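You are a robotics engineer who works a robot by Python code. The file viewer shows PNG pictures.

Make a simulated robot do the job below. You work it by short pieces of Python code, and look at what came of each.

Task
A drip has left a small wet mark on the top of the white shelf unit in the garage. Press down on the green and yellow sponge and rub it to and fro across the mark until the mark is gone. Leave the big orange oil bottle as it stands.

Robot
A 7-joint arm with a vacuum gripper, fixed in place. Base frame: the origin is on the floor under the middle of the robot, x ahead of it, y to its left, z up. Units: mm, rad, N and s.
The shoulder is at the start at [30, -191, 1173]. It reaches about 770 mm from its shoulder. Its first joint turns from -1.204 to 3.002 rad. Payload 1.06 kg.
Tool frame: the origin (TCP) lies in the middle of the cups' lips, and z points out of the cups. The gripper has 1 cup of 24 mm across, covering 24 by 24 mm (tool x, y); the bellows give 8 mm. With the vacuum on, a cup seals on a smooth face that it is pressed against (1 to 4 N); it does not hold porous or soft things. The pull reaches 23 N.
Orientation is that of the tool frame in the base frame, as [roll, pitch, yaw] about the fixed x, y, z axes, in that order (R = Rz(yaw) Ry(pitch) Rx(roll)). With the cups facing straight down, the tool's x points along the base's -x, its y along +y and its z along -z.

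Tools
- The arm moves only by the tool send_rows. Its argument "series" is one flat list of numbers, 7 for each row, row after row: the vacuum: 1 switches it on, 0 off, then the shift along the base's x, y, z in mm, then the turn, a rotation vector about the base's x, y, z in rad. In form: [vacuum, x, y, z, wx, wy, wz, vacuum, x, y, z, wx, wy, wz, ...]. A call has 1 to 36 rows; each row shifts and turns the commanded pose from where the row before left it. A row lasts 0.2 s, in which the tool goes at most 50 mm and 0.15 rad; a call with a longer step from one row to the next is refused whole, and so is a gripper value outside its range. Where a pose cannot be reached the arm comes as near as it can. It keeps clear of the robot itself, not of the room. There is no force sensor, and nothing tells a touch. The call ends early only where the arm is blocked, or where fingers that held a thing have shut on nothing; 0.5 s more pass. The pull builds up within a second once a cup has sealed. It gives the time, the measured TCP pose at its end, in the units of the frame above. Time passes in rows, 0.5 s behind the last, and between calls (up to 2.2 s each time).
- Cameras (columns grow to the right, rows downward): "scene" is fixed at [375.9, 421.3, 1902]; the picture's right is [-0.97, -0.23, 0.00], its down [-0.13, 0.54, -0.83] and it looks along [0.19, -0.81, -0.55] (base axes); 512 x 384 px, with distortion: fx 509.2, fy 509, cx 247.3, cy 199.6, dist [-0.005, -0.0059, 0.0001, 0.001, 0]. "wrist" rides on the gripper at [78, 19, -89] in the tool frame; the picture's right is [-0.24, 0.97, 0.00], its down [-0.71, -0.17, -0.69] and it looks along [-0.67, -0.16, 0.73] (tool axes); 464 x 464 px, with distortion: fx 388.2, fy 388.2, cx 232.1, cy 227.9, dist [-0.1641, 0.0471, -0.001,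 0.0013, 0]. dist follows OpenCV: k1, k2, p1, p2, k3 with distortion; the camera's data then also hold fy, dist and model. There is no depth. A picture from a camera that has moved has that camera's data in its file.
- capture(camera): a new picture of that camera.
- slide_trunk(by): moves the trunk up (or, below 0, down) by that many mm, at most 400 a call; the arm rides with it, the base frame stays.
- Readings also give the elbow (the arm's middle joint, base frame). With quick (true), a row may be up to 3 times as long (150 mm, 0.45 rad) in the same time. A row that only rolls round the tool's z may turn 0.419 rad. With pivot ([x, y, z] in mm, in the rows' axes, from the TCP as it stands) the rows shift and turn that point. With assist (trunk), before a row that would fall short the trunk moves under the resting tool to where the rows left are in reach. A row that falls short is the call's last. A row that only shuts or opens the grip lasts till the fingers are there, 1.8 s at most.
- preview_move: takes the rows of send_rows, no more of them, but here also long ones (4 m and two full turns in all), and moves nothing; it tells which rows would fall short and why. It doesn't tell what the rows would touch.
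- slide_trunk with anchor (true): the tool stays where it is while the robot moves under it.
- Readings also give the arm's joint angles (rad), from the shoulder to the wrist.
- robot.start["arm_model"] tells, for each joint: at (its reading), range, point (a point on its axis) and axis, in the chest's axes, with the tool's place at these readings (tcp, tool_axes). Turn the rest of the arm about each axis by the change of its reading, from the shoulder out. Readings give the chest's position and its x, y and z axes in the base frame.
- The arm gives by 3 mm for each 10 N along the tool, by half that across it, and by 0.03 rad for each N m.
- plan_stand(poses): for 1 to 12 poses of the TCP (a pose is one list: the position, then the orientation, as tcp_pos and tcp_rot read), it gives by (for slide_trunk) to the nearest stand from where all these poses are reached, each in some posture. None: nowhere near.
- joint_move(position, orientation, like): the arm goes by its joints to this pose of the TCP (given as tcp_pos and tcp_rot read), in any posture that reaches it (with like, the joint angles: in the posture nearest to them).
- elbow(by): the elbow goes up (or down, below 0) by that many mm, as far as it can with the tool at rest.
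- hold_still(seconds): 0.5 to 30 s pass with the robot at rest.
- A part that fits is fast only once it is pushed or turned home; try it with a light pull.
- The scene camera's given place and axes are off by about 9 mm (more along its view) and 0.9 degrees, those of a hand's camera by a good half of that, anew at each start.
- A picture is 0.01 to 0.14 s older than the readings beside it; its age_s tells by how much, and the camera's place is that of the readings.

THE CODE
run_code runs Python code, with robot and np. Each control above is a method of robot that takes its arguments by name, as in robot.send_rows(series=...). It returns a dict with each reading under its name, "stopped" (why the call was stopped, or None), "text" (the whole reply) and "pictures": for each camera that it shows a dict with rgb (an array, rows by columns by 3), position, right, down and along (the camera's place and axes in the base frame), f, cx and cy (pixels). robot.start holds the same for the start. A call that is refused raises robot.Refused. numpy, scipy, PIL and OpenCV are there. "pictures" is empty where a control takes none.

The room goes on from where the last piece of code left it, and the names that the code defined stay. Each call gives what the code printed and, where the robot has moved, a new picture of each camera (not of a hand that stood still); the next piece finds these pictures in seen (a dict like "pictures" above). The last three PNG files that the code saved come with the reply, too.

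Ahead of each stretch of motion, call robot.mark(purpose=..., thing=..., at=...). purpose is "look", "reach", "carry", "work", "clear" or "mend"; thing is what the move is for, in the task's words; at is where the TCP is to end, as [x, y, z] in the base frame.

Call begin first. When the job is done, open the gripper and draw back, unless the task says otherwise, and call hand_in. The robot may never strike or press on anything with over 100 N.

Request:
begin()

```text
The code runs in /workdir/runs/start0.
clock: 0.0
tcp_pos: [208.5, -180.7, 1388.4]
tcp_rot: [3.14, -0.001, -3.14]
joint angles: [0.339, 2.517, 0.679, 1.564, -0.473, 2.011, -2.55]
elbow: [38.7, -352.4, 1428.4]
trunk travel left (down, up): [-458.0, 34.0]
chest position: [11.8, -0.4, 1179.3]
chest axes: [[0.9634, 0.0004, -0.268], [-0.0004, 1.0, 0.0], [0.268, 0.0001, 0.9634]]
at 0 s; pictures: scene, wrist
```

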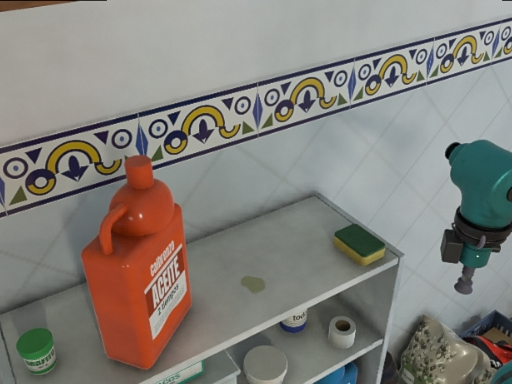

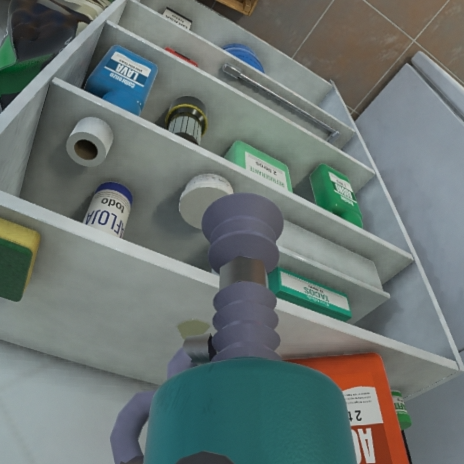

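```python
import numpy as np, cv2
from PIL import Image
s=robot.start
for k,v in s.items():
    if k!='pictures': print(k, v)
for c,p in s['pictures'].items():
    print(c,{k:v for k,v in p.items() if k!='rgb'})
    Image.fromarray(p['rgb']).resize((p['rgb'].shape[1]*3,p['rgb'].shape[0]*3),Image.LANCZOS).save(f'{c}_0.png')
```

```text
stopped None
text clock: 0.0
tcp_pos: [208.5, -180.7, 1388.4]
tcp_rot: [3.14, -0.001, -3.14]
joint angles: [0.339, 2.517, 0.679, 1.564, -0.473, 2.011, -2.55]
elbow: [38.7, -352.4, 1428.4]
trunk travel left (down, up): [-458.0, 34.0]
chest position: [11.8, -0.4, 1179.3]
chest axes: [[0.9634, 0.0004, -0.268], [-0.0004, 1.0, 0.0], [0.268, 0.0001, 0.9634]]
clock 0.0
tcp_pos [208.5, -180.7, 1388.4]
tcp_rot [3.14, -0.001, -3.14]
joint angles [0.339, 2.517, 0.679, 1.564, -0.473, 2.011, -2.55]
elbow [38.7, -352.4, 1428.4]
trunk travel left (down, up) [-458.0, 34.0]
chest position [11.8, -0.4, 1179.3]
chest axes [[0.9634, 0.0004, -0.268], [-0.0004, 1.0, 0.0], [0.268, 0.0001, 0.9634]]
arm_model {'at': [0.33929, 2.51676, 0.67911, 1.56347, -0.47211, 2.00992, -2.5501], 'range': [[-1.15192, 2.96706], [-0.40143, 2.56563], [-2.56563, 2.56563], [0.03491, 2.51327], [-2.86234, 2.86234], [-2.00713, 2.00713], [-3.00197, 3.00197]], 'point': [[20.0, -124.4, 0.0], [20.0, -191.4, 0.0], [-4.4, -244.4, 69.2], [-43.8, -353.2, 248.1], [2.6, -325.1, 324.3], [86.0, -180.3, 431.1], [100.8, -180.2, 378.2]], 'axis': [[0.0, -1.0, 0.0], [-0.943, 0.0, -0.3328], [-0.2699, -0.585, 0.7648], [-0.7438, 0.6311, 0.2202], [0.6095, 0.5051, 0.6111], [-0.5376, 0.8298, -0.1497], [0.2682, 0.0, -0.9633]], 'slides': [False, False, False, False, False, False, False], 'tcp': [135.1, -180.2, 254.8], 'tool_axes': [[-0.9633, -0.0005, -0.2682], [-0.0005, 1.0, -0.0001], [0.2682, 0.0, -0.9633]]}
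scene {'position': array([ 375.9,  421.3, 1902. ]), 'right': array([-0.9732, -0.2298,  0.    ]), 'down': array([-0.1267,  0.5366, -0.8343]), 'along': array([ 0.1917, -0.812 , -0.5513]), 'f': 509.2, 'cx': 247.3, 'cy': 199.6, 'fy': 509.0, 'dist': array([-0.005 , -0.0059,  0.0001,  0.001 ,  0.    ]), 'model': 'radial', 'age_s': 0.092}
wrist {'position': array([ 131.5, -160.6, 1477.5]), 'right': array([2.335e-01, 9.724e-01, 8.000e-04]), 'down': array([ 0.7081, -0.1705,  0.6852]), 'along': array([ 0.6664, -0.1595, -0.7284]), 'f': 388.2, 'cx': 232.1, 'cy': 227.9, 'fy': 388.2, 'dist': array([-0.1641,  0.0471, -0.001 ,  0.0013,  0.    ]), 'model': 'radial', 'age_s': 0.021}
at 0 s; pictures: scene_0.png, wrist_0.png
```

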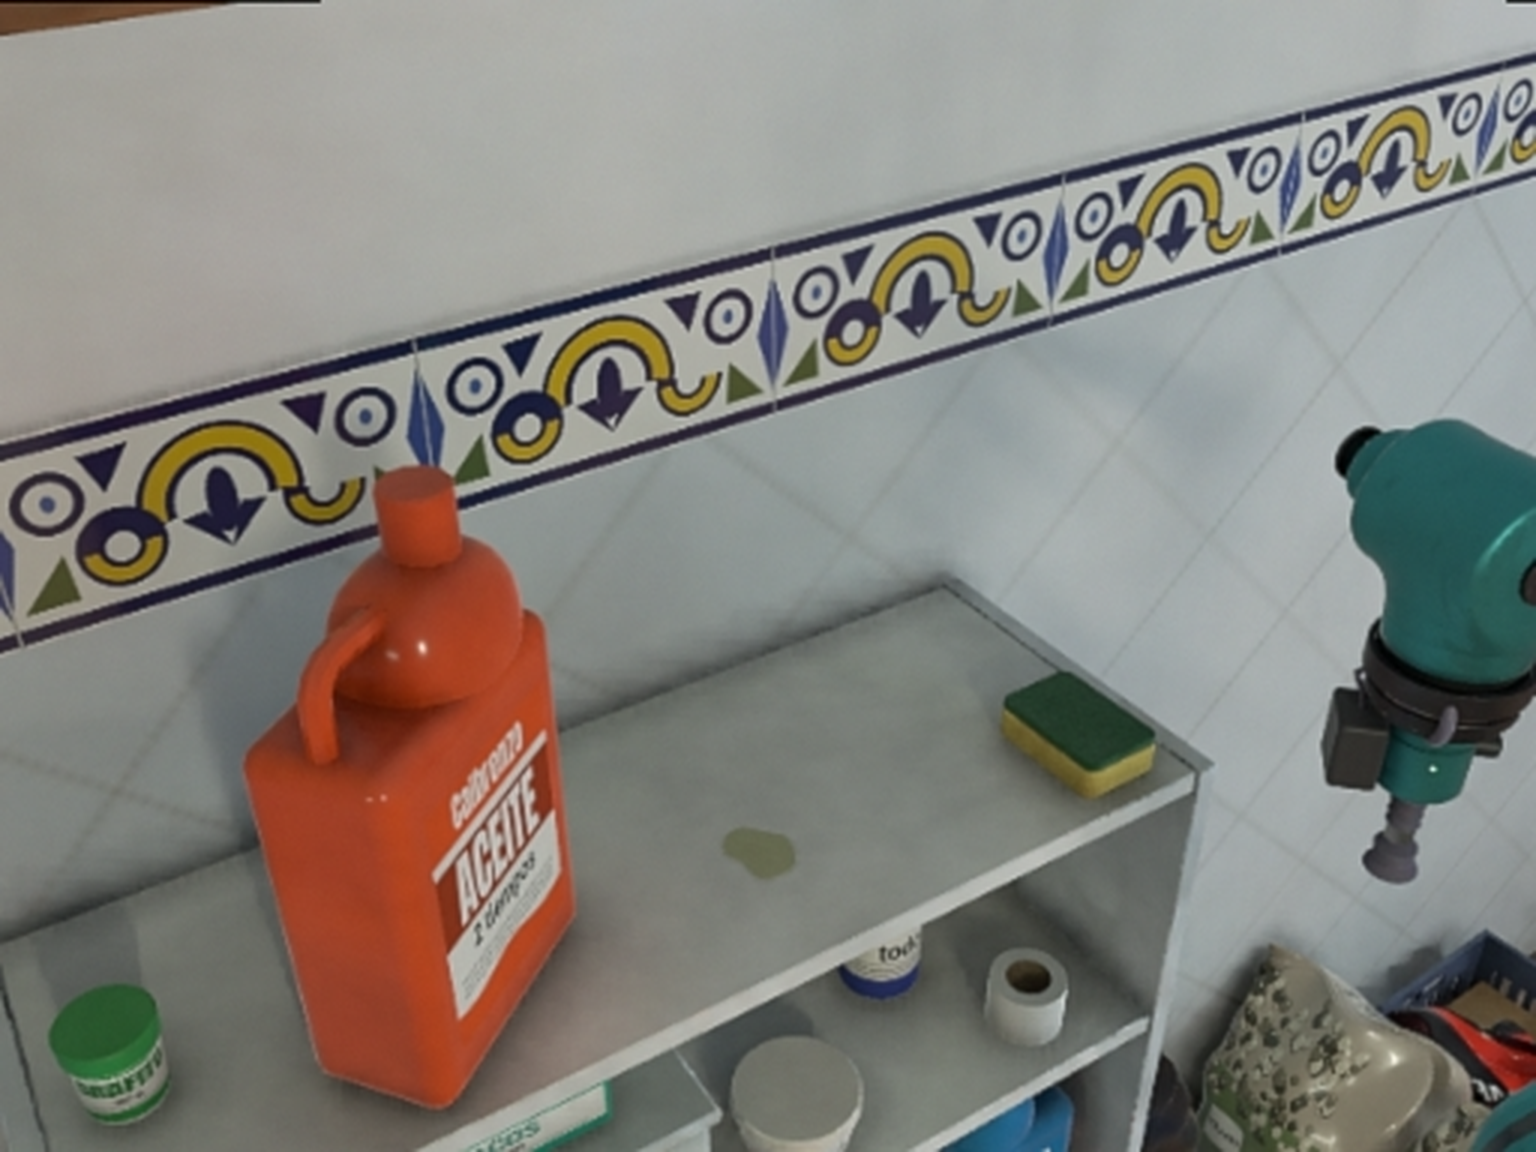

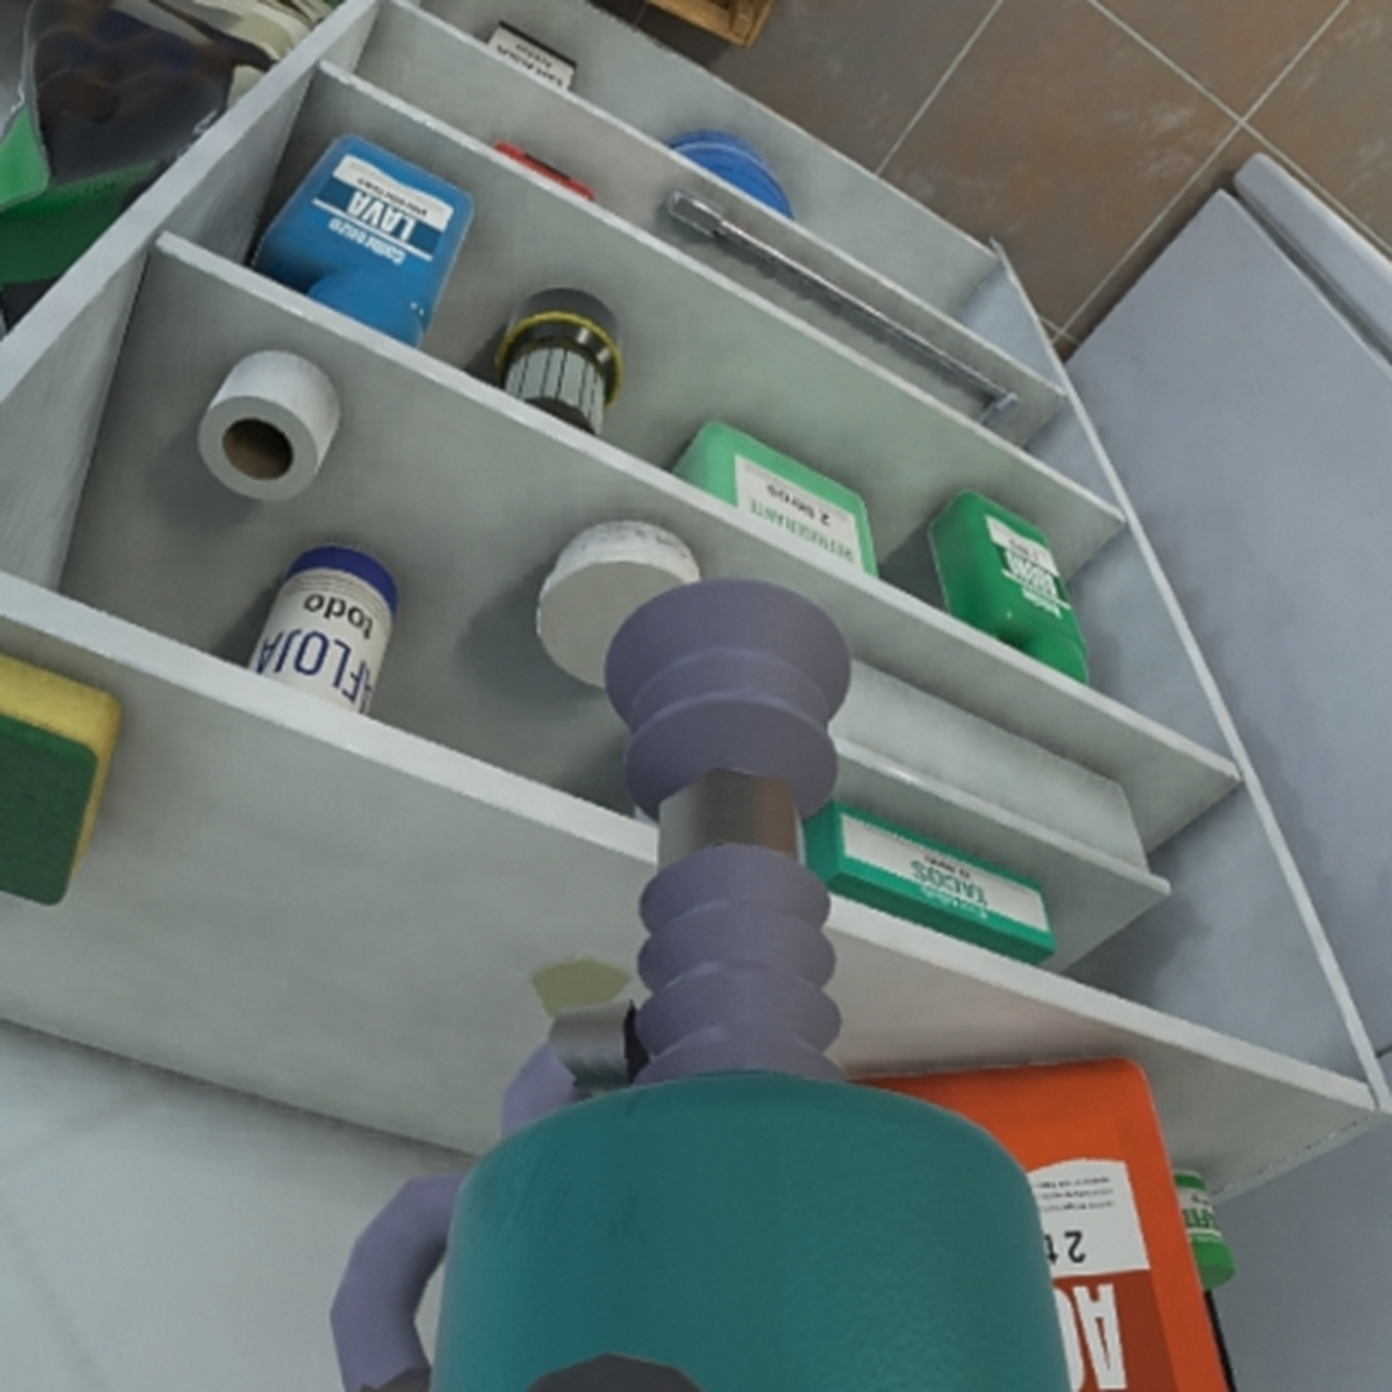

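```python
S0=s['pictures']['scene']; W0=s['pictures']['wrist']
def ray(p,uv):
    K=np.array([[p['f'],0,p['cx']],[0,p['fy'],p['cy']],[0,0,1]])
    n=cv2.undistortPointsIter(np.array([[uv]],float),K,np.array(p['dist']),None,None,(3,100,1e-9))[0,0]
    d=n[0]*p['right']+n[1]*p['down']+p['along']
    return np.array(p['position'],float),d/np.linalg.norm(d)
def proj(p,X):
    K=np.array([[p['f'],0,p['cx']],[0,p['fy'],p['cy']],[0,0,1]])
    R=np.array([p['right'],p['down'],p['along']])
    Xc=(np.atleast_2d(X)-p['position'])@R.T
    return cv2.projectPoints(Xc.astype(float),np.zeros(3),np.zeros(3),K,np.array(p['dist']))[0][:,0]
def tri(*rs):
    A=np.zeros((3,3));b=np.zeros(3)
    for o,d in rs:
        M=np.eye(3)-np.outer(d,d);A+=M;b+=M@o
    X=np.linalg.solve(A,b)
    return X,[np.linalg.norm(np.cross(X-o,d)) for o,d in rs]
def onz(p,uv,z):
    o,d=ray(p,uv);return o+d*(z-o[2])/d[2]
def u3(x,y): return ((x+.5)/3-.5,(y+.5)/3-.5)
np.set_printoptions(precision=1,suppress=True)
for n,a,b in [('sp top FL',(1090,770),(97,757)),('sp bot FL',(1090,797),(118,700)),('sp top BL',(1003,700),(62,905)),('mark',(760,852),(580,985)),('bottle',(445,1108),(1135,1060)),('roll',(1028,976),(257,450)),('shelf2',(1146,1020),(160,245)),('jar',(797,1092),(617,625))]:
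    print(n,*tri(ray(S0,u3(*a)),ray(W0,u3(*b))))
print(proj(S0,np.array(s['tcp_pos']))*3+1, proj(W0,np.array(s['tcp_pos']))*3+1)
def crop(p,x0,y0,x1,y1,k,name):
    im=Image.fromarray(p['rgb'][y0:y1,x0:x1]).resize(((x1-x0)*k,(y1-y0)*k),Image.BICUBIC); im.save(name)
crop(S0,300,180,420,290,10,'a.png'); crop(W0,0,180,100,320,8,'b.png'); crop(S0,420,200,512,310,10,'c.png')
```

```text
sp top FL [ 331.5 -398.4 1244.8] [np.float64(0.5722809006370096), np.float64(0.5722809006369505)]
sp bot FL [ 328.7 -397.9 1222.3] [np.float64(0.4055605071488626), np.float64(0.4055605071487685)]
sp top BL [ 395.  -457.4 1247.5] [np.float64(1.4693177504881754), np.float64(1.4693177504884372)]
mark [ 536.8 -309.2 1208.5] [np.float64(0.02740623078568193), np.float64(0.02740623078552311)]
bottle [ 660.7  -71.9 1210.7] [np.float64(2.50933930615884), np.float64(2.509339306158908)]
roll [ 352.6 -420.5 1023.7] [np.float64(2.5629460679147296), np.float64(2.5629460679147438)]
shelf2 [ 260.5 -436.8  982.8] [np.float64(4.356386632819198), np.float64(4.356386632819236)]
jar [ 506.  -291.2 1005.8] [np.float64(4.97371413386484), np.float64(4.973714133864794)]
[[1365.   861.2]] [[681.3 654.5]]
at 0 s; pictures: a.png, b.png, c.png
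```

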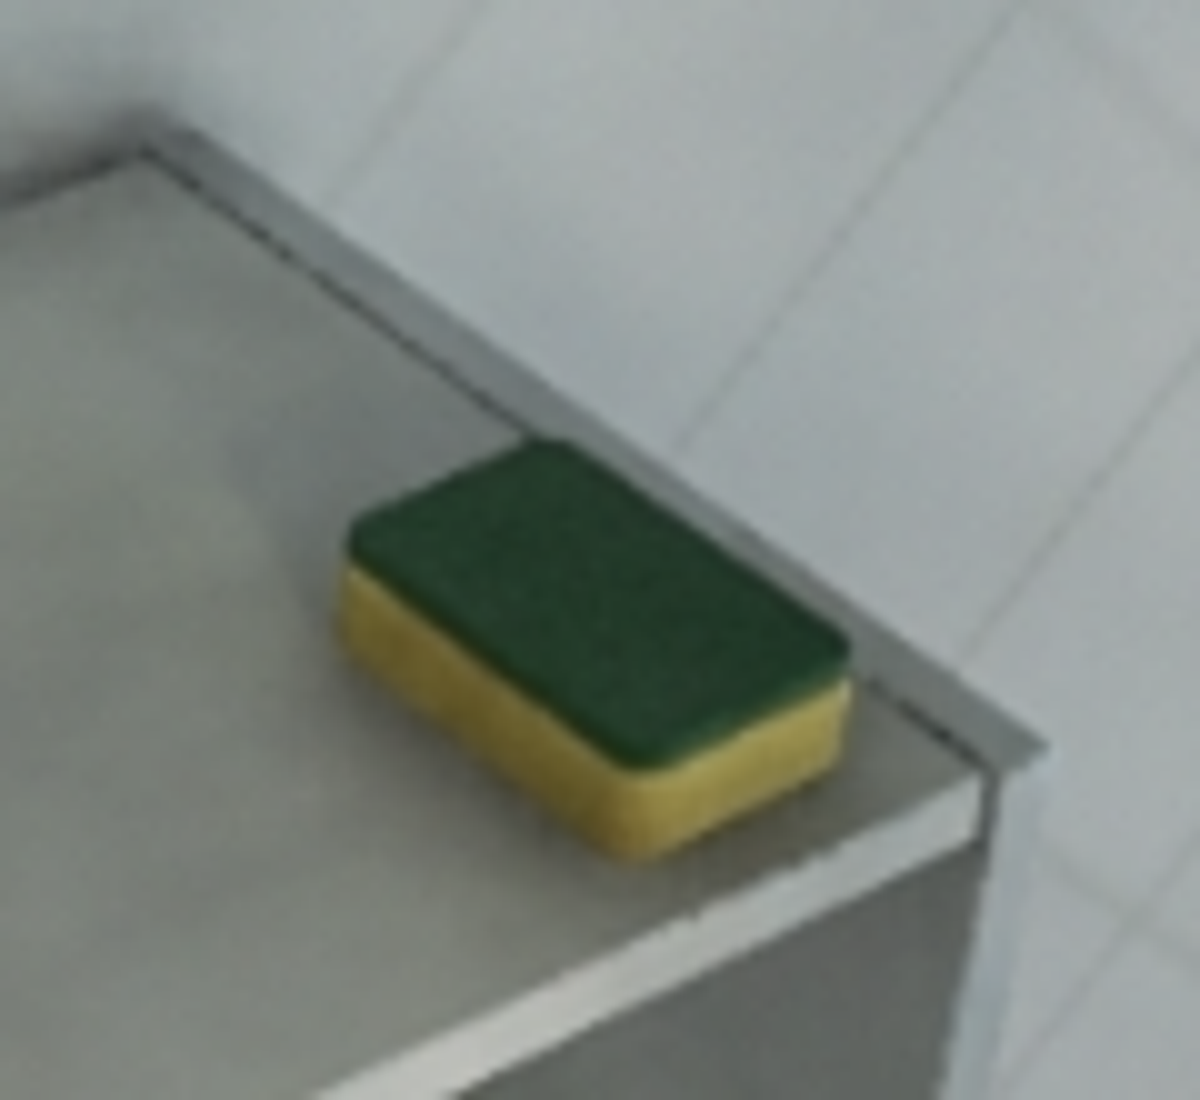

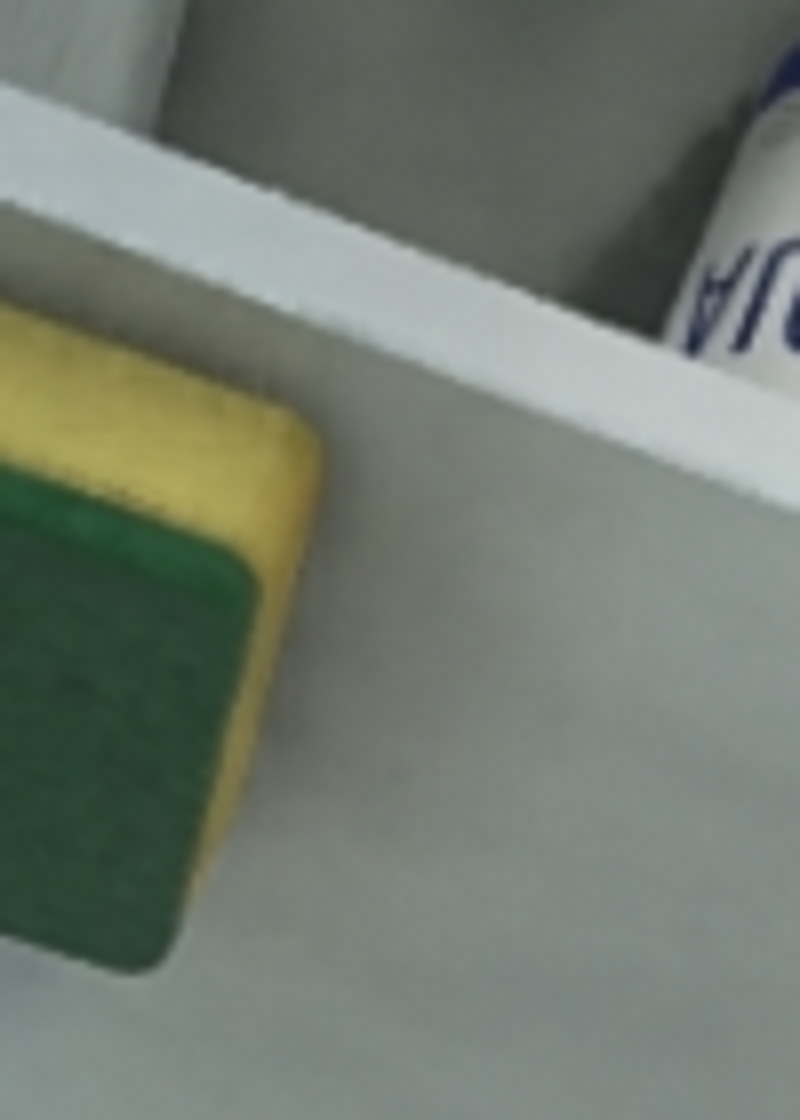

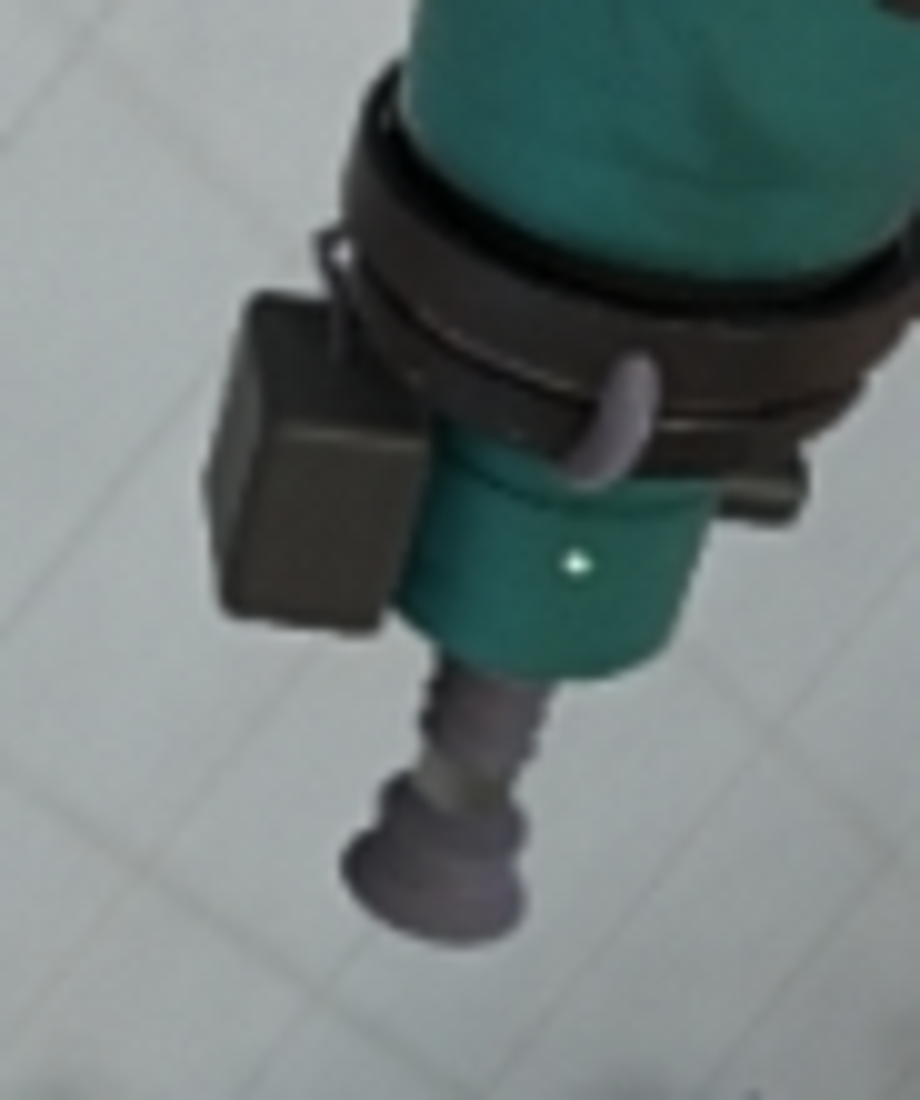

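```python
z0=1213
for n,a in [('FR',(1197,771)),('BR',(943,585)),('front left',(420,1146)),('back left',(0,942)),('bot1',(445,1108)),('bot2',(577,915)),('bot3',(320,1072)),('mark',(760,852)),('m l',(723,848)),('m r',(796,856)),('m t',(745,828)),('m b',(770,879))]:
    print(n,onz(S0,u3(*a),z0))
c=[onz(S0,(300+(x+.5)/10-.5,180+(y+.5)/10-.5),1247) for x,y in [(335,530),(550,428),(865,645),(635,762)]]
print(np.array(c),np.mean(c,0))
def ortho(p,z,x0,x1,y0,y1,k=1):
    xs=np.arange(x1,x0,-1/k);ys=np.arange(y1,y0,-1/k)
    Y,X=np.meshgrid(ys,xs)
    P=np.stack([X.ravel(),Y.ravel(),np.full(X.size,z)],1)
    uv=proj(p,P).reshape(X.shape+(2,)).astype(np.float32)
    return cv2.remap(p['rgb'],uv[...,0],uv[...,1],cv2.INTER_CUBIC)
Image.fromarray(np.hstack([ortho(S0,z0,200,900,-700,0),ortho(W0,z0,200,900,-700,0)])).save('a.png')
r=robot.preview_move(series=[0,130,-270,-70,0,0,0, 0,0,0,-80,0,0,0, 0,200,140,0,0,0,0, 0,40,30,0,0,0,0]);print(r['text'])
```

```text
FR [ 256.6 -455.  1213. ]
BR [ 459.  -653.4 1213. ]
front left [ 661.6  -41.6 1213. ]
back left [ 971.1 -118.9 1213. ]
bot1 [ 658.1  -67.5 1213. ]
bot2 [ 634.3 -222.6 1213. ]
bot3 [ 735.4  -74.  1213. ]
mark [ 535.8 -304.5 1213. ]
m l [ 560.3 -302.7 1213. ]
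m r [ 512.1 -306.2 1213. ]
m t [ 550.6 -324.9 1213. ]
m b [ 524.  -281.5 1213. ]
[[ 397.2 -461.7 1247. ]
 [ 354.9 -509.5 1247. ]
 [ 287.3 -447.4 1247. ]
 [ 331.7 -398.4 1247. ]] [ 342.8 -454.2 1247. ]
would fall short: row 1, 2, 3, 4 (row 1: joint 6, 7 at its end (1 is at the shoulder); short by 138.0 mm and 0.0 rad; no clear posture reaches the last pose from here; it does with the tool turned by [0.0, -0.524, 0.0] rad about the base axes; with assist the robot looks for a place from which the rows are in reach)
at 0 s; pictures: scene, wrist, a.png
```

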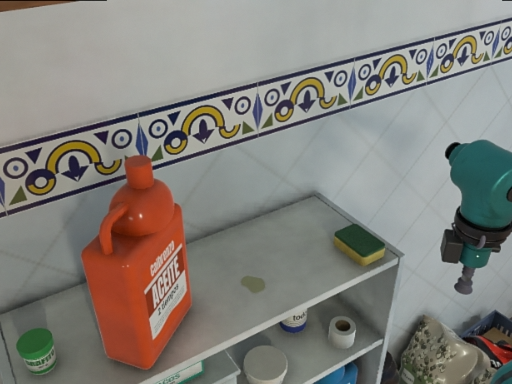

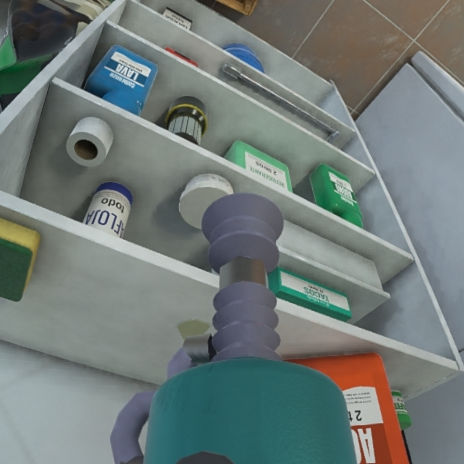

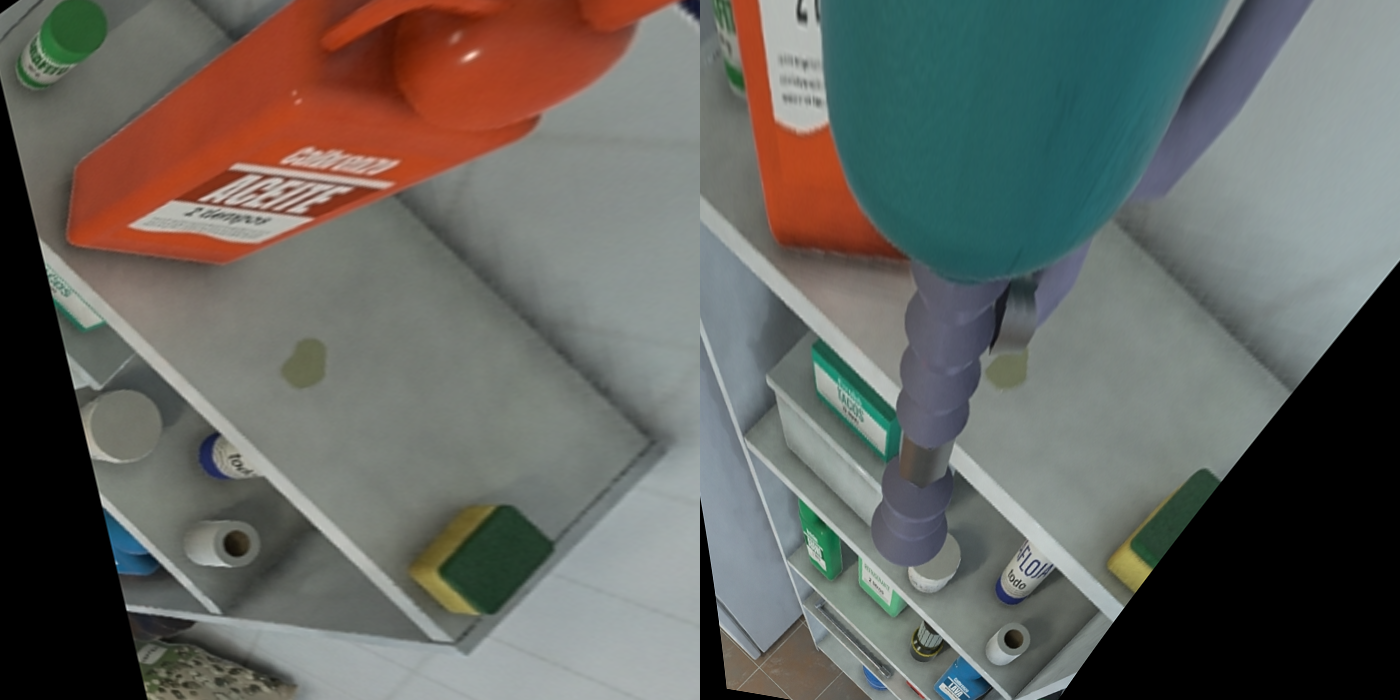

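```python
from scipy.spatial.transform import Rotation as Rot
from scipy.optimize import least_squares
am=s['arm_model']; q0=np.array(am['at']); rng=np.array(am['range'])
def fk(q,cp,ca):
    R=np.eye(3);t=np.zeros(3);pts=[]
    for i in range(7):
        p=np.array(am['point'][i]);a=np.array(am['axis'][i]);a=a/np.linalg.norm(a)
        pts.append(R@p+t)
        Ri=Rot.from_rotvec(a*(q[i]-q0[i])).as_matrix()
        t=R@(p-Ri@p)+t;R=R@Ri
    C=np.array(ca).T
    return C@(R@np.array(am['tcp'])+t)+cp, C@R@np.array(am['tool_axes']).T, np.array(pts)@C.T+cp
cp0=np.array(s['chest position']);ca0=np.array(s['chest axes'])
np.set_printoptions(precision=2,suppress=True)
print(fk(q0,cp0,ca0))
def Rdown(yaw): return Rot.from_euler('xyz',[np.pi,0,np.pi+yaw]).as_matrix()
def ik(P,R,cp,ca,qi,w6=0.0):
    def f(q):
        p,r,_=fk(q,cp,ca)
        return np.r_[p-P,300*Rot.from_matrix(r@R.T).as_rotvec(),w6*q[5],0.01*(q-qi)]
    r=least_squares(f,np.clip(qi,rng[:,0]+1e-4,rng[:,1]-1e-4),bounds=(rng[:,0],rng[:,1]))
    return r.x,np.linalg.norm(r.fun[:3]),np.linalg.norm(r.fun[3:6])/300
for dz in (0,34):
  for P in ([343,-454,1320],[343,-454,1280],[343,-454,1235],[440,-380,1235],[536,-305,1235],[570,-340,1235],[570,-270,1235]):
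    q,e,er=ik(np.array(P),Rdown(-0.6),cp0+[0,0,dz],ca0,q0,w6=3)
    print(dz,P,q,round(e,1),round(er,3),fk(q,cp0+[0,0,dz],ca0)[2][3])
for yaw in (0,-0.6,-1.2,0.6):
    rot=[np.pi,0,np.pi+yaw]
    print(yaw,robot.plan_stand(poses=[[343,-454,1280]+rot,[343,-454,1235]+rot,[536,-305,1235]+rot])['text'])
    print(yaw,robot.plan_stand(poses=[[343,-454,1280]+rot,[343,-454,1235]+rot,[570,-270,1235]+rot])['text'])
```

```text
(array([ 210.31, -180.52, 1388.57]), array([[-1., -0.,  0.],
       [-0.,  1.,  0.],
       [-0.,  0., -1.]]), array([[  31.12, -124.79, 1173.94],
       [  31.14, -191.79, 1173.94],
       [  26.2 , -244.79, 1247.15],
       [  36.24, -353.59, 1430.06],
       [ 101.35, -325.47, 1491.03],
       [ 210.26, -180.62, 1571.57],
       [ 210.34, -180.52, 1516.64]]))
0 [343, -454, 1320] [ 0.15  2.5  -0.15  0.99 -0.63  1.83 -3.  ] 0.1 0.0 [  88.7  -375.31 1408.06]
0 [343, -454, 1280] [ 0.2   2.53 -0.3   1.18 -0.55  1.66 -3.  ] 0.1 0.0 [  76.9  -371.45 1413.6 ]
0 [343, -454, 1235] [ 0.21  2.55 -0.4   1.34 -0.52  1.49 -3.  ] 0.1 0.0 [  72.53 -370.32 1415.23]
0 [440, -380, 1235] [-0.14  2.57  0.01  1.1  -0.53  1.57 -2.79] 0.1 0.0 [ 158.92 -355.91 1394.26]
0 [536, -305, 1235] [-0.84  2.57  1.56  0.56 -1.56  2.   -2.56] 10.2 0.019 [ 272.34 -331.88 1292.26]
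0 [570, -340, 1235] [-0.87  2.57  1.61  0.44 -1.66  1.95 -2.69] 32.5 0.062 [ 274.84 -331.9  1287.  ]
0 [570, -270, 1235] [-0.86  2.57  1.55  0.65 -1.51  1.92 -2.45] 36.8 0.07 [ 274.89 -331.89 1286.9 ]
34 [343, -454, 1320] [ 0.19  2.53 -0.28  1.15 -0.56  1.68 -3.  ] 0.1 0.0 [  78.11 -371.84 1447.07]
34 [343, -454, 1280] [ 0.21  2.54 -0.38  1.31 -0.52  1.53 -3.  ] 0.1 0.0 [  72.9  -370.32 1449.17]
34 [343, -454, 1235] [ 0.2   2.55 -0.46  1.44 -0.5   1.37 -3.  ] 0.1 0.0 [  73.82 -371.36 1448.23]
34 [440, -380, 1235] [-0.14  2.57 -0.06  1.21 -0.5   1.45 -2.78] 0.1 0.0 [ 157.85 -357.43 1427.75]
34 [536, -305, 1235] [-0.82  2.57  1.27  0.58 -1.32  1.89 -2.56] 0.5 0.001 [ 272.62 -332.97 1324.38]
34 [570, -340, 1235] [-0.92  2.57  1.6   0.44 -1.64  1.91 -2.69] 22.4 0.043 [ 280.79 -331.89 1307.19]
34 [570, -270, 1235] [-0.92  2.57  1.55  0.66 -1.51  1.88 -2.45] 26.8 0.052 [ 280.83 -331.88 1307.09]
0 by: None
0 by: None
-0.6 by: None
-0.6 by: None
-1.2 by: None
-1.2 by: None
0.6 by: None
0.6 by: None
at 0 s; pictures: scene, wrist
```

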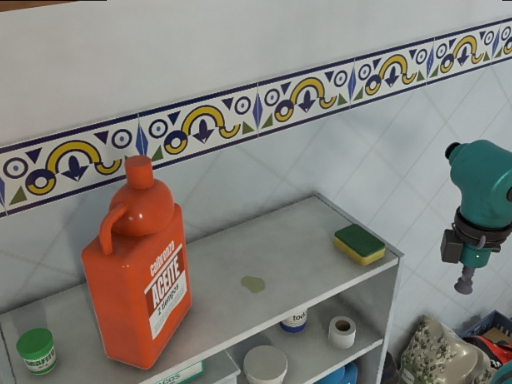

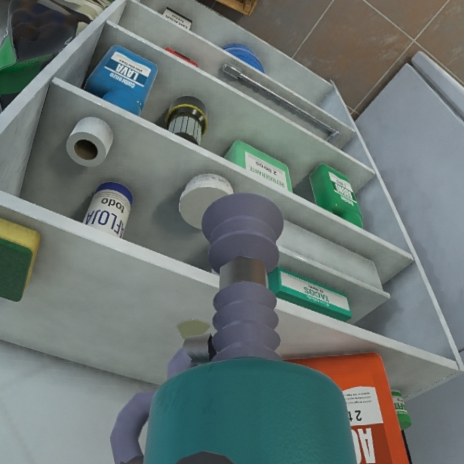

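```python
def Rt(P,yaw,tilt):
    rad=np.array([P[0]-31,P[1]+192,0.]);rad/=np.linalg.norm(rad)
    ax=np.cross([0,0,-1.],rad)
    return Rot.from_rotvec(ax*tilt).as_matrix()@Rdown(yaw)
def pose(P,yaw,tilt): return [float(x) for x in P]+list(Rot.from_matrix(Rt(P,yaw,tilt)).as_euler('xyz'))
for P in ([343,-454,1300],[343,-454,1235],[480,-320,1235],[500,-305,1235],[520,-305,1235],[536,-305,1235],[545,-255,1235],[525,-355,1235]):
    print(P,[ (t,robot.plan_stand(poses=[pose(P,-0.8,t)])['by']) for t in (0,0.1,0.2,0.3,0.4)])
rs=np.random.default_rng(0)
for P in ([343,-454,1235],[536,-305,1235]):
    for k in range(12):
        q,e,er=ik(np.array(P),Rdown(-0.8),cp0,ca0,rs.uniform(rng[:,0],rng[:,1]),w6=3)
        print(P,q,round(e,1),round(er,3),fk(q,cp0,ca0)[2][3])
```

```text
[343, -454, 1300] [(0, 0.0), (0.1, 0.0), (0.2, 0.0), (0.3, 0.0), (0.4, 0.0)]
[343, -454, 1235] [(0, 0.0), (0.1, 0.0), (0.2, 0.0), (0.3, 0.0), (0.4, 0.0)]
[480, -320, 1235] [(0, 0.0), (0.1, 0.0), (0.2, 0.0), (0.3, 0.0), (0.4, 0.0)]
[500, -305, 1235] [(0, 0.0), (0.1, 0.0), (0.2, 0.0), (0.3, 0.0), (0.4, 0.0)]
[520, -305, 1235] [(0, 0.0), (0.1, 0.0), (0.2, 0.0), (0.3, 0.0), (0.4, 0.0)]
[536, -305, 1235] [(0, None), (0.1, 0.0), (0.2, 0.0), (0.3, 0.0), (0.4, 0.0)]
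[545, -255, 1235] [(0, None), (0.1, 0.0), (0.2, 0.0), (0.3, 0.0), (0.4, 0.0)]
[525, -355, 1235] [(0, None), (0.1, 0.0), (0.2, 0.0), (0.3, 0.0), (0.4, 0.0)]
[343, -454, 1235] [ 2.58  0.79 -2.57  0.15 -1.09  2.01  3.  ] 115.1 0.148 [ 212.09 -395.32 1306.75]
[343, -454, 1235] [ 2.97  0.04  2.37  1.39 -2.86 -1.41  0.03] 0.0 0.0 [ 179.52 -222.31 1436.34]
[343, -454, 1235] [ 2.97  0.04  2.37  1.39 -2.86 -1.41  0.03] 0.0 0.0 [ 179.52 -222.31 1436.34]
[343, -454, 1235] [ 0.03  2.57 -0.66  1.09 -0.2   1.57  3.  ] 57.8 0.189 [ 112.16 -370.8  1404.59]
[343, -454, 1235] [ 2.97  0.04  2.37  1.39 -2.86 -1.41  0.03] 0.0 0.0 [ 179.52 -222.31 1436.34]
[343, -454, 1235] [ 0.21  2.57 -0.43  1.35 -0.49  1.48 -2.82] 0.0 0.0 [  73.73 -366.06 1418.12]
[343, -454, 1235] [ 0.21  2.57 -0.43  1.35 -0.49  1.48 -2.82] 0.0 0.0 [  73.73 -366.06 1418.12]
[343, -454, 1235] [ 0.21  2.57 -0.43  1.35 -0.49  1.48 -2.82] 0.0 0.0 [  73.73 -366.06 1418.12]
[343, -454, 1235] [-0.63  2.57 -0.6   0.19 -2.86 -2.01  0.11] 112.8 0.122 [ 237.82 -369.6  1306.13]
[343, -454, 1235] [ 2.42  0.68 -0.09  0.03  2.86  2.01 -3.  ] 126.8 0.115 [ 213.94 -379.23 1326.44]
[343, -454, 1235] [ 0.23  2.57 -0.1   1.59  2.57 -1.46  0.73] 0.0 0.0 [  70.27 -358.47 1423.92]
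[343, -454, 1235] [2.97 0.02 2.   1.55 0.4  1.4  2.76] 0.0 0.0 [ 171.75 -223.06 1440.49]
[536, -305, 1235] [ 2.31  0.43 -0.54  0.03 -2.86  2.01  3.  ] 80.1 0.46 [ 270.1  -303.12 1323.3 ]
[536, -305, 1235] [ 2.63  0.33 -2.57  0.82  2.52 -1.69  0.96] 0.1 0.0 [ 253.76 -273.42 1362.57]
[536, -305, 1235] [ 2.22 -0.2   1.33  1.05  1.39  2.01  3.  ] 6.9 0.017 [ 308.88 -158.03 1290.21]
[536, -305, 1235] [ 2.32  0.29  2.57  0.03  0.42  2.01 -2.68] 10.2 0.013 [ 294.91 -293.31 1283.13]
[536, -305, 1235] [ 2.19 -0.01  2.57  0.03  2.86 -2.01  0.46] 64.8 0.799 [ 323.3  -203.25 1253.39]
[536, -305, 1235] [-0.82  2.57  1.56  0.97  1.77 -2.    1.24] 1.4 0.003 [ 270.13 -331.88 1296.65]
[536, -305, 1235] [ 2.63  0.33 -2.57  0.82  2.52 -1.69  0.96] 0.1 0.0 [ 253.76 -273.42 1362.57]
[536, -305, 1235] [ 2.49  0.43 -2.57  0.45 -0.73  1.84 -2.5 ] 0.1 0.0 [ 269.78 -302.3  1324.42]
[536, -305, 1235] [ 2.32  0.29  2.57  0.03  0.42  2.01 -2.68] 10.2 0.013 [ 294.91 -293.31 1283.13]
[536, -305, 1235] [ 2.48 -0.03  2.57  0.5  -2.66 -1.78  0.56] 0.1 0.0 [ 287.51 -197.13 1335.32]
[536, -305, 1235] [-0.82  2.57  1.56  0.97  1.77 -2.    1.24] 1.4 0.003 [ 270.13 -331.88 1296.65]
[536, -305, 1235] [-0.68  2.06  2.57  2.51 -2.86 -2.01  2.89] 483.6 0.288 [ 145.12 -450.06 1283.96]
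at 0 s; pictures: scene, wrist
```

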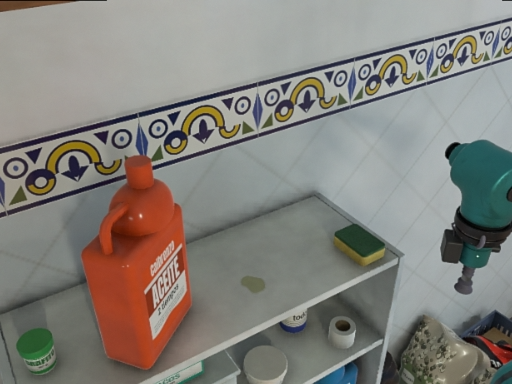

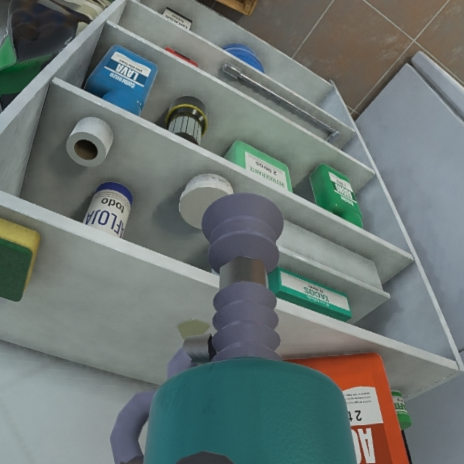

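```python
cmdP=np.array(s['tcp_pos'],float); cmdR=Rot.from_euler('xyz',s['tcp_rot']).as_matrix()
def seg(P0,R0,P1,R1,n,smooth=True):
    t=np.linspace(0,1,n+1); u=(1-np.cos(np.pi*t))/2 if smooth else t
    w=Rot.from_matrix(R1@R0.T).as_rotvec(); d=np.array(P1,float)-P0
    return [[0]+list(d*k)+list(w*k) for k in np.diff(u)]
def path(wps,P=None,R=None):
    P=cmdP if P is None else P;R=cmdR if R is None else R;rows=[]
    for P1,R1,n in wps:
        rows+=seg(P,R,P1,R1,n);P=np.array(P1,float);R=R1
    return rows
def flat(rows): return [float(x) for r in rows for x in r]
for tilt in (0.05,0.1,0.15,0.2):
    Rm=Rt([536,-305],-0.85,tilt)
    wps=[([343,-454,1305],Rdown(-0.85),12),([343,-454,1235],Rdown(-0.85),2),([526,-350,1235],Rm,8),([546,-260,1235],Rm,4),([526,-350,1235],Rm,4)]
    print(tilt,robot.preview_move(series=flat(path(wps)))['text'])
    q=q0
    for P in ([343,-454,1235],[526,-350,1235],[536,-305,1235],[546,-260,1235]):
        q,e,er=ik(np.array(P),Rm,cp0,ca0,q,w6=3);print('  ',q,round(e,1))
```

```text
0.05 would fall short: row 24, 25, 26 (row 24: joint 2, 6 at its end (1 is at the shoulder); short by 23.0 mm and 0.0 rad; another posture of the arm reaches the last pose; with assist the robot looks for a place from which the rows are in reach)
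   [ 0.24  2.57 -0.44  1.39 -0.49  1.42 -2.76] 0.0
   [-0.66  2.57  0.87  0.51 -1.05  1.84 -2.46] 0.3
   [-0.83  2.57  1.54  0.57 -1.56  1.96 -2.31] 4.1
   [-0.84  2.57  1.54  0.71 -1.5   1.93 -2.15] 16.7
0.1 would fall short: row 25, 26 (row 25: joint 2 at its end (1 is at the shoulder); short by 28.0 mm and 0.0 rad; another posture of the arm reaches the last pose; with assist the robot looks for a place from which the rows are in reach)
   [ 0.28  2.57 -0.45  1.43 -0.5   1.37 -2.75] 0.0
   [-0.55  2.57  0.6   0.64 -0.84  1.7  -2.45] 0.1
   [-0.7   2.57  1.14  0.62 -1.23  1.82 -2.3 ] 0.3
   [-0.84  2.57  1.54  0.73 -1.51  1.9  -2.14] 10.9
0.15 would fall short: row 25, 26 (row 25: joint 2 at its end (1 is at the shoulder); short by 8.0 mm and 0.0 rad; another posture of the arm reaches the last pose; with assist the robot looks for a place from which the rows are in reach)
   [ 0.32  2.57 -0.47  1.47 -0.5   1.31 -2.75] 0.0
   [-0.47  2.57  0.47  0.75 -0.75  1.59 -2.44] 0.1
   [-0.58  2.57  0.84  0.73 -1.01  1.67 -2.29] 0.2
   [-0.83  2.57  1.54  0.74 -1.53  1.86 -2.13] 5.2
0.2 would fall short: row 26 (row 26: joint 2 at its end (1 is at the shoulder); short by 4.0 mm and 0.0 rad; another posture of the arm reaches the last pose; with assist the robot looks for a place from which the rows are in reach)
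   [ 0.36  2.57 -0.48  1.51 -0.51  1.25 -2.74] 0.0
   [-0.4   2.57  0.38  0.84 -0.7   1.49 -2.42] 0.1
   [-0.5   2.57  0.68  0.83 -0.91  1.57 -2.27] 0.1
   [-0.75  2.57  1.33  0.77 -1.38  1.76 -2.12] 0.4
at 0 s; pictures: scene, wrist
```

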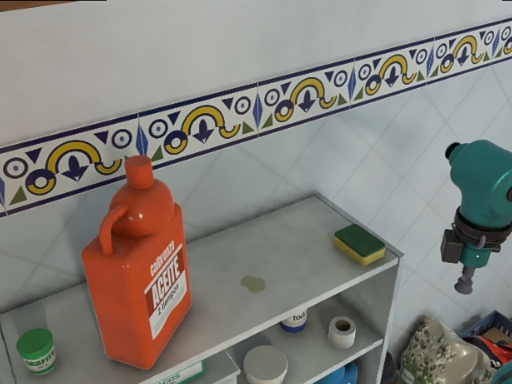

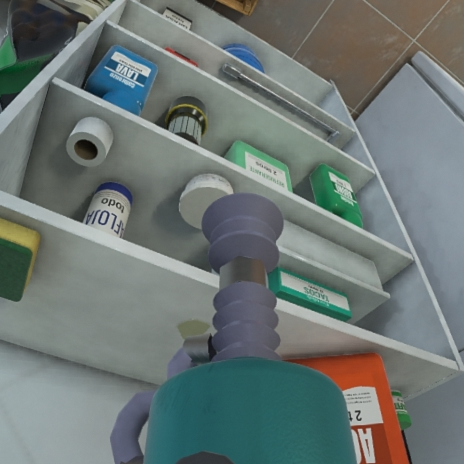

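```python
def ok(P,tilt,yaw=-0.85):
    Rm=Rt([536,-305],yaw,tilt)
    wps=[([343,-454,1305],Rdown(-0.85),6),([343,-454,1235],Rdown(-0.85),1),(P,Rm,10)]
    t=robot.preview_move(series=flat(path(wps)))['text']
    return not t.startswith('would fall short: row'),t
print(ok([480,-330,1235],0))
for tilt in (0,0.1,0.15,0.2,0.25):
    out=[]
    for y in (-260,-280,-305,-330,-350):
        lo,hi=440,600
        for i in range(5):
            m=(lo+hi)/2
            if ok([m,y,1235],tilt)[0]: lo=m
            else: hi=m
        out.append((y,lo))
    print(tilt,out)
```

```text
(True, 'every row is in reach')
0 [(-260, 510.0), (-280, 515.0), (-305, 520.0), (-330, 520.0), (-350, 520.0)]
0.1 [(-260, 525.0), (-280, 530.0), (-305, 535.0), (-330, 540.0), (-350, 540.0)]
0.15 [(-260, 535.0), (-280, 540.0), (-305, 545.0), (-330, 550.0), (-350, 550.0)]
0.2 [(-260, 545.0), (-280, 550.0), (-305, 555.0), (-330, 560.0), (-350, 560.0)]
0.25 [(-260, 550.0), (-280, 560.0), (-305, 565.0), (-330, 565.0), (-350, 570.0)]
at 0 s; pictures: scene, wrist
```

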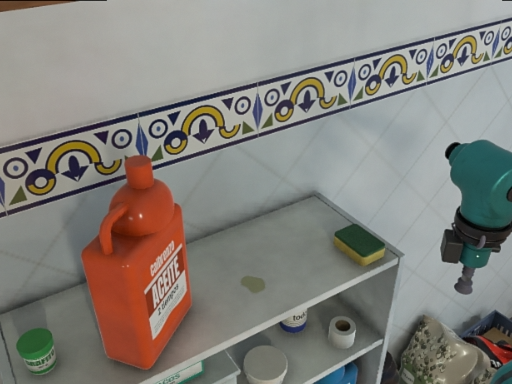

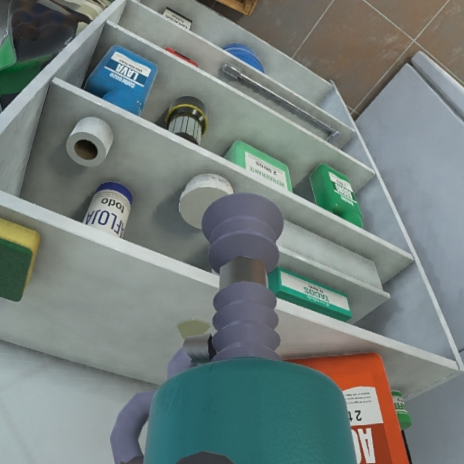

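```python
Rm=Rt([536,-305],-0.85,0.15)
log=[]
def send(rows,check=True):
    global cmdP,cmdR
    if check:
        t=robot.preview_move(series=flat(rows))['text']
        assert t.startswith('every row'),t
    r=robot.send_rows(series=flat(rows))
    for row in rows:
        cmdP=cmdP+np.array(row[1:4]);cmdR=Rot.from_rotvec(row[4:7]).as_matrix()@cmdR
    print(r['text']);print('cmd',cmdP,'diff',np.array(r['tcp_pos'])-cmdP,'rotdiff',1000*(Rot.from_euler('xyz',r['tcp_rot'])*Rot.from_matrix(cmdR).inv()).as_rotvec())
    log.append(r);return r
robot.mark(purpose='reach',thing='green and yellow sponge',at=[343,-454,1300])
r1=send(path([([343,-454,1300],Rm,11)]))
```

```text
clock: 2.6
tcp_pos: [344.7, -452.8, 1299.0]
tcp_rot: [3.053, 0.118, 2.289]
joint angles: [0.22, 2.192, 0.288, 1.148, -1.049, 1.838, -2.494]
elbow: [66.4, -431.5, 1352.0]
joints allow a turn about the tool's z of: [5.76, -0.524]
trunk travel left (down, up): [-458.0, 34.0]
chest position: [11.8, -0.5, 1179.3]
chest axes: [[0.9634, 0.0, -0.2681], [0.0, 1.0, 0.0001], [0.2681, -0.0001, 0.9634]]
cmd [ 343. -454. 1300.] diff [ 1.7  1.2 -1. ] rotdiff [2.18 2.16 2.77]
at 3 s; pictures: scene, wrist
```

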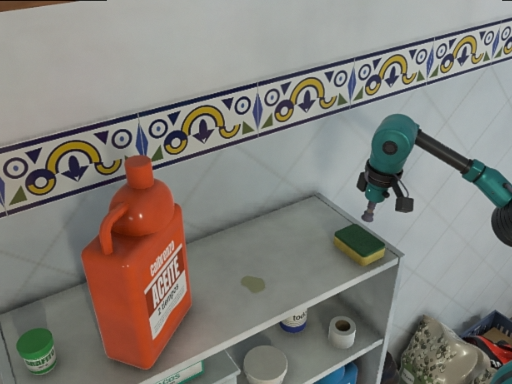

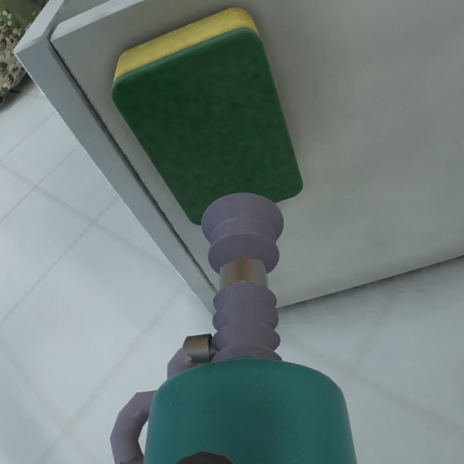

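```python
S1=seen['scene'];W1=seen['wrist']
print({k:v for k,v in W1.items() if k!='rgb'})
c=robot.capture(camera='wrist');print(c['text']);print(c['pictures']['wrist']['position'])
crop(W1,0,0,330,330,4,'a.png');crop(S1,320,170,420,290,10,'b.png');crop(W0,185,180,300,300,10,'c.png')
```

```text
{'position': array([ 294.2, -379.8, 1380.2]), 'right': array([0.88, 0.47, 0.12]), 'down': array([ 0.23, -0.62,  0.75]), 'along': array([ 0.42, -0.63, -0.66]), 'f': 388.2, 'cx': 232.1, 'cy': 227.9, 'fy': 388.2, 'dist': array([-0.16,  0.05, -0.  ,  0.  ,  0.  ]), 'model': 'radial', 'age_s': 0.043}
taken
[ 294.2 -379.8 1380.2]
at 3 s; pictures: a.png, b.png, c.png
```

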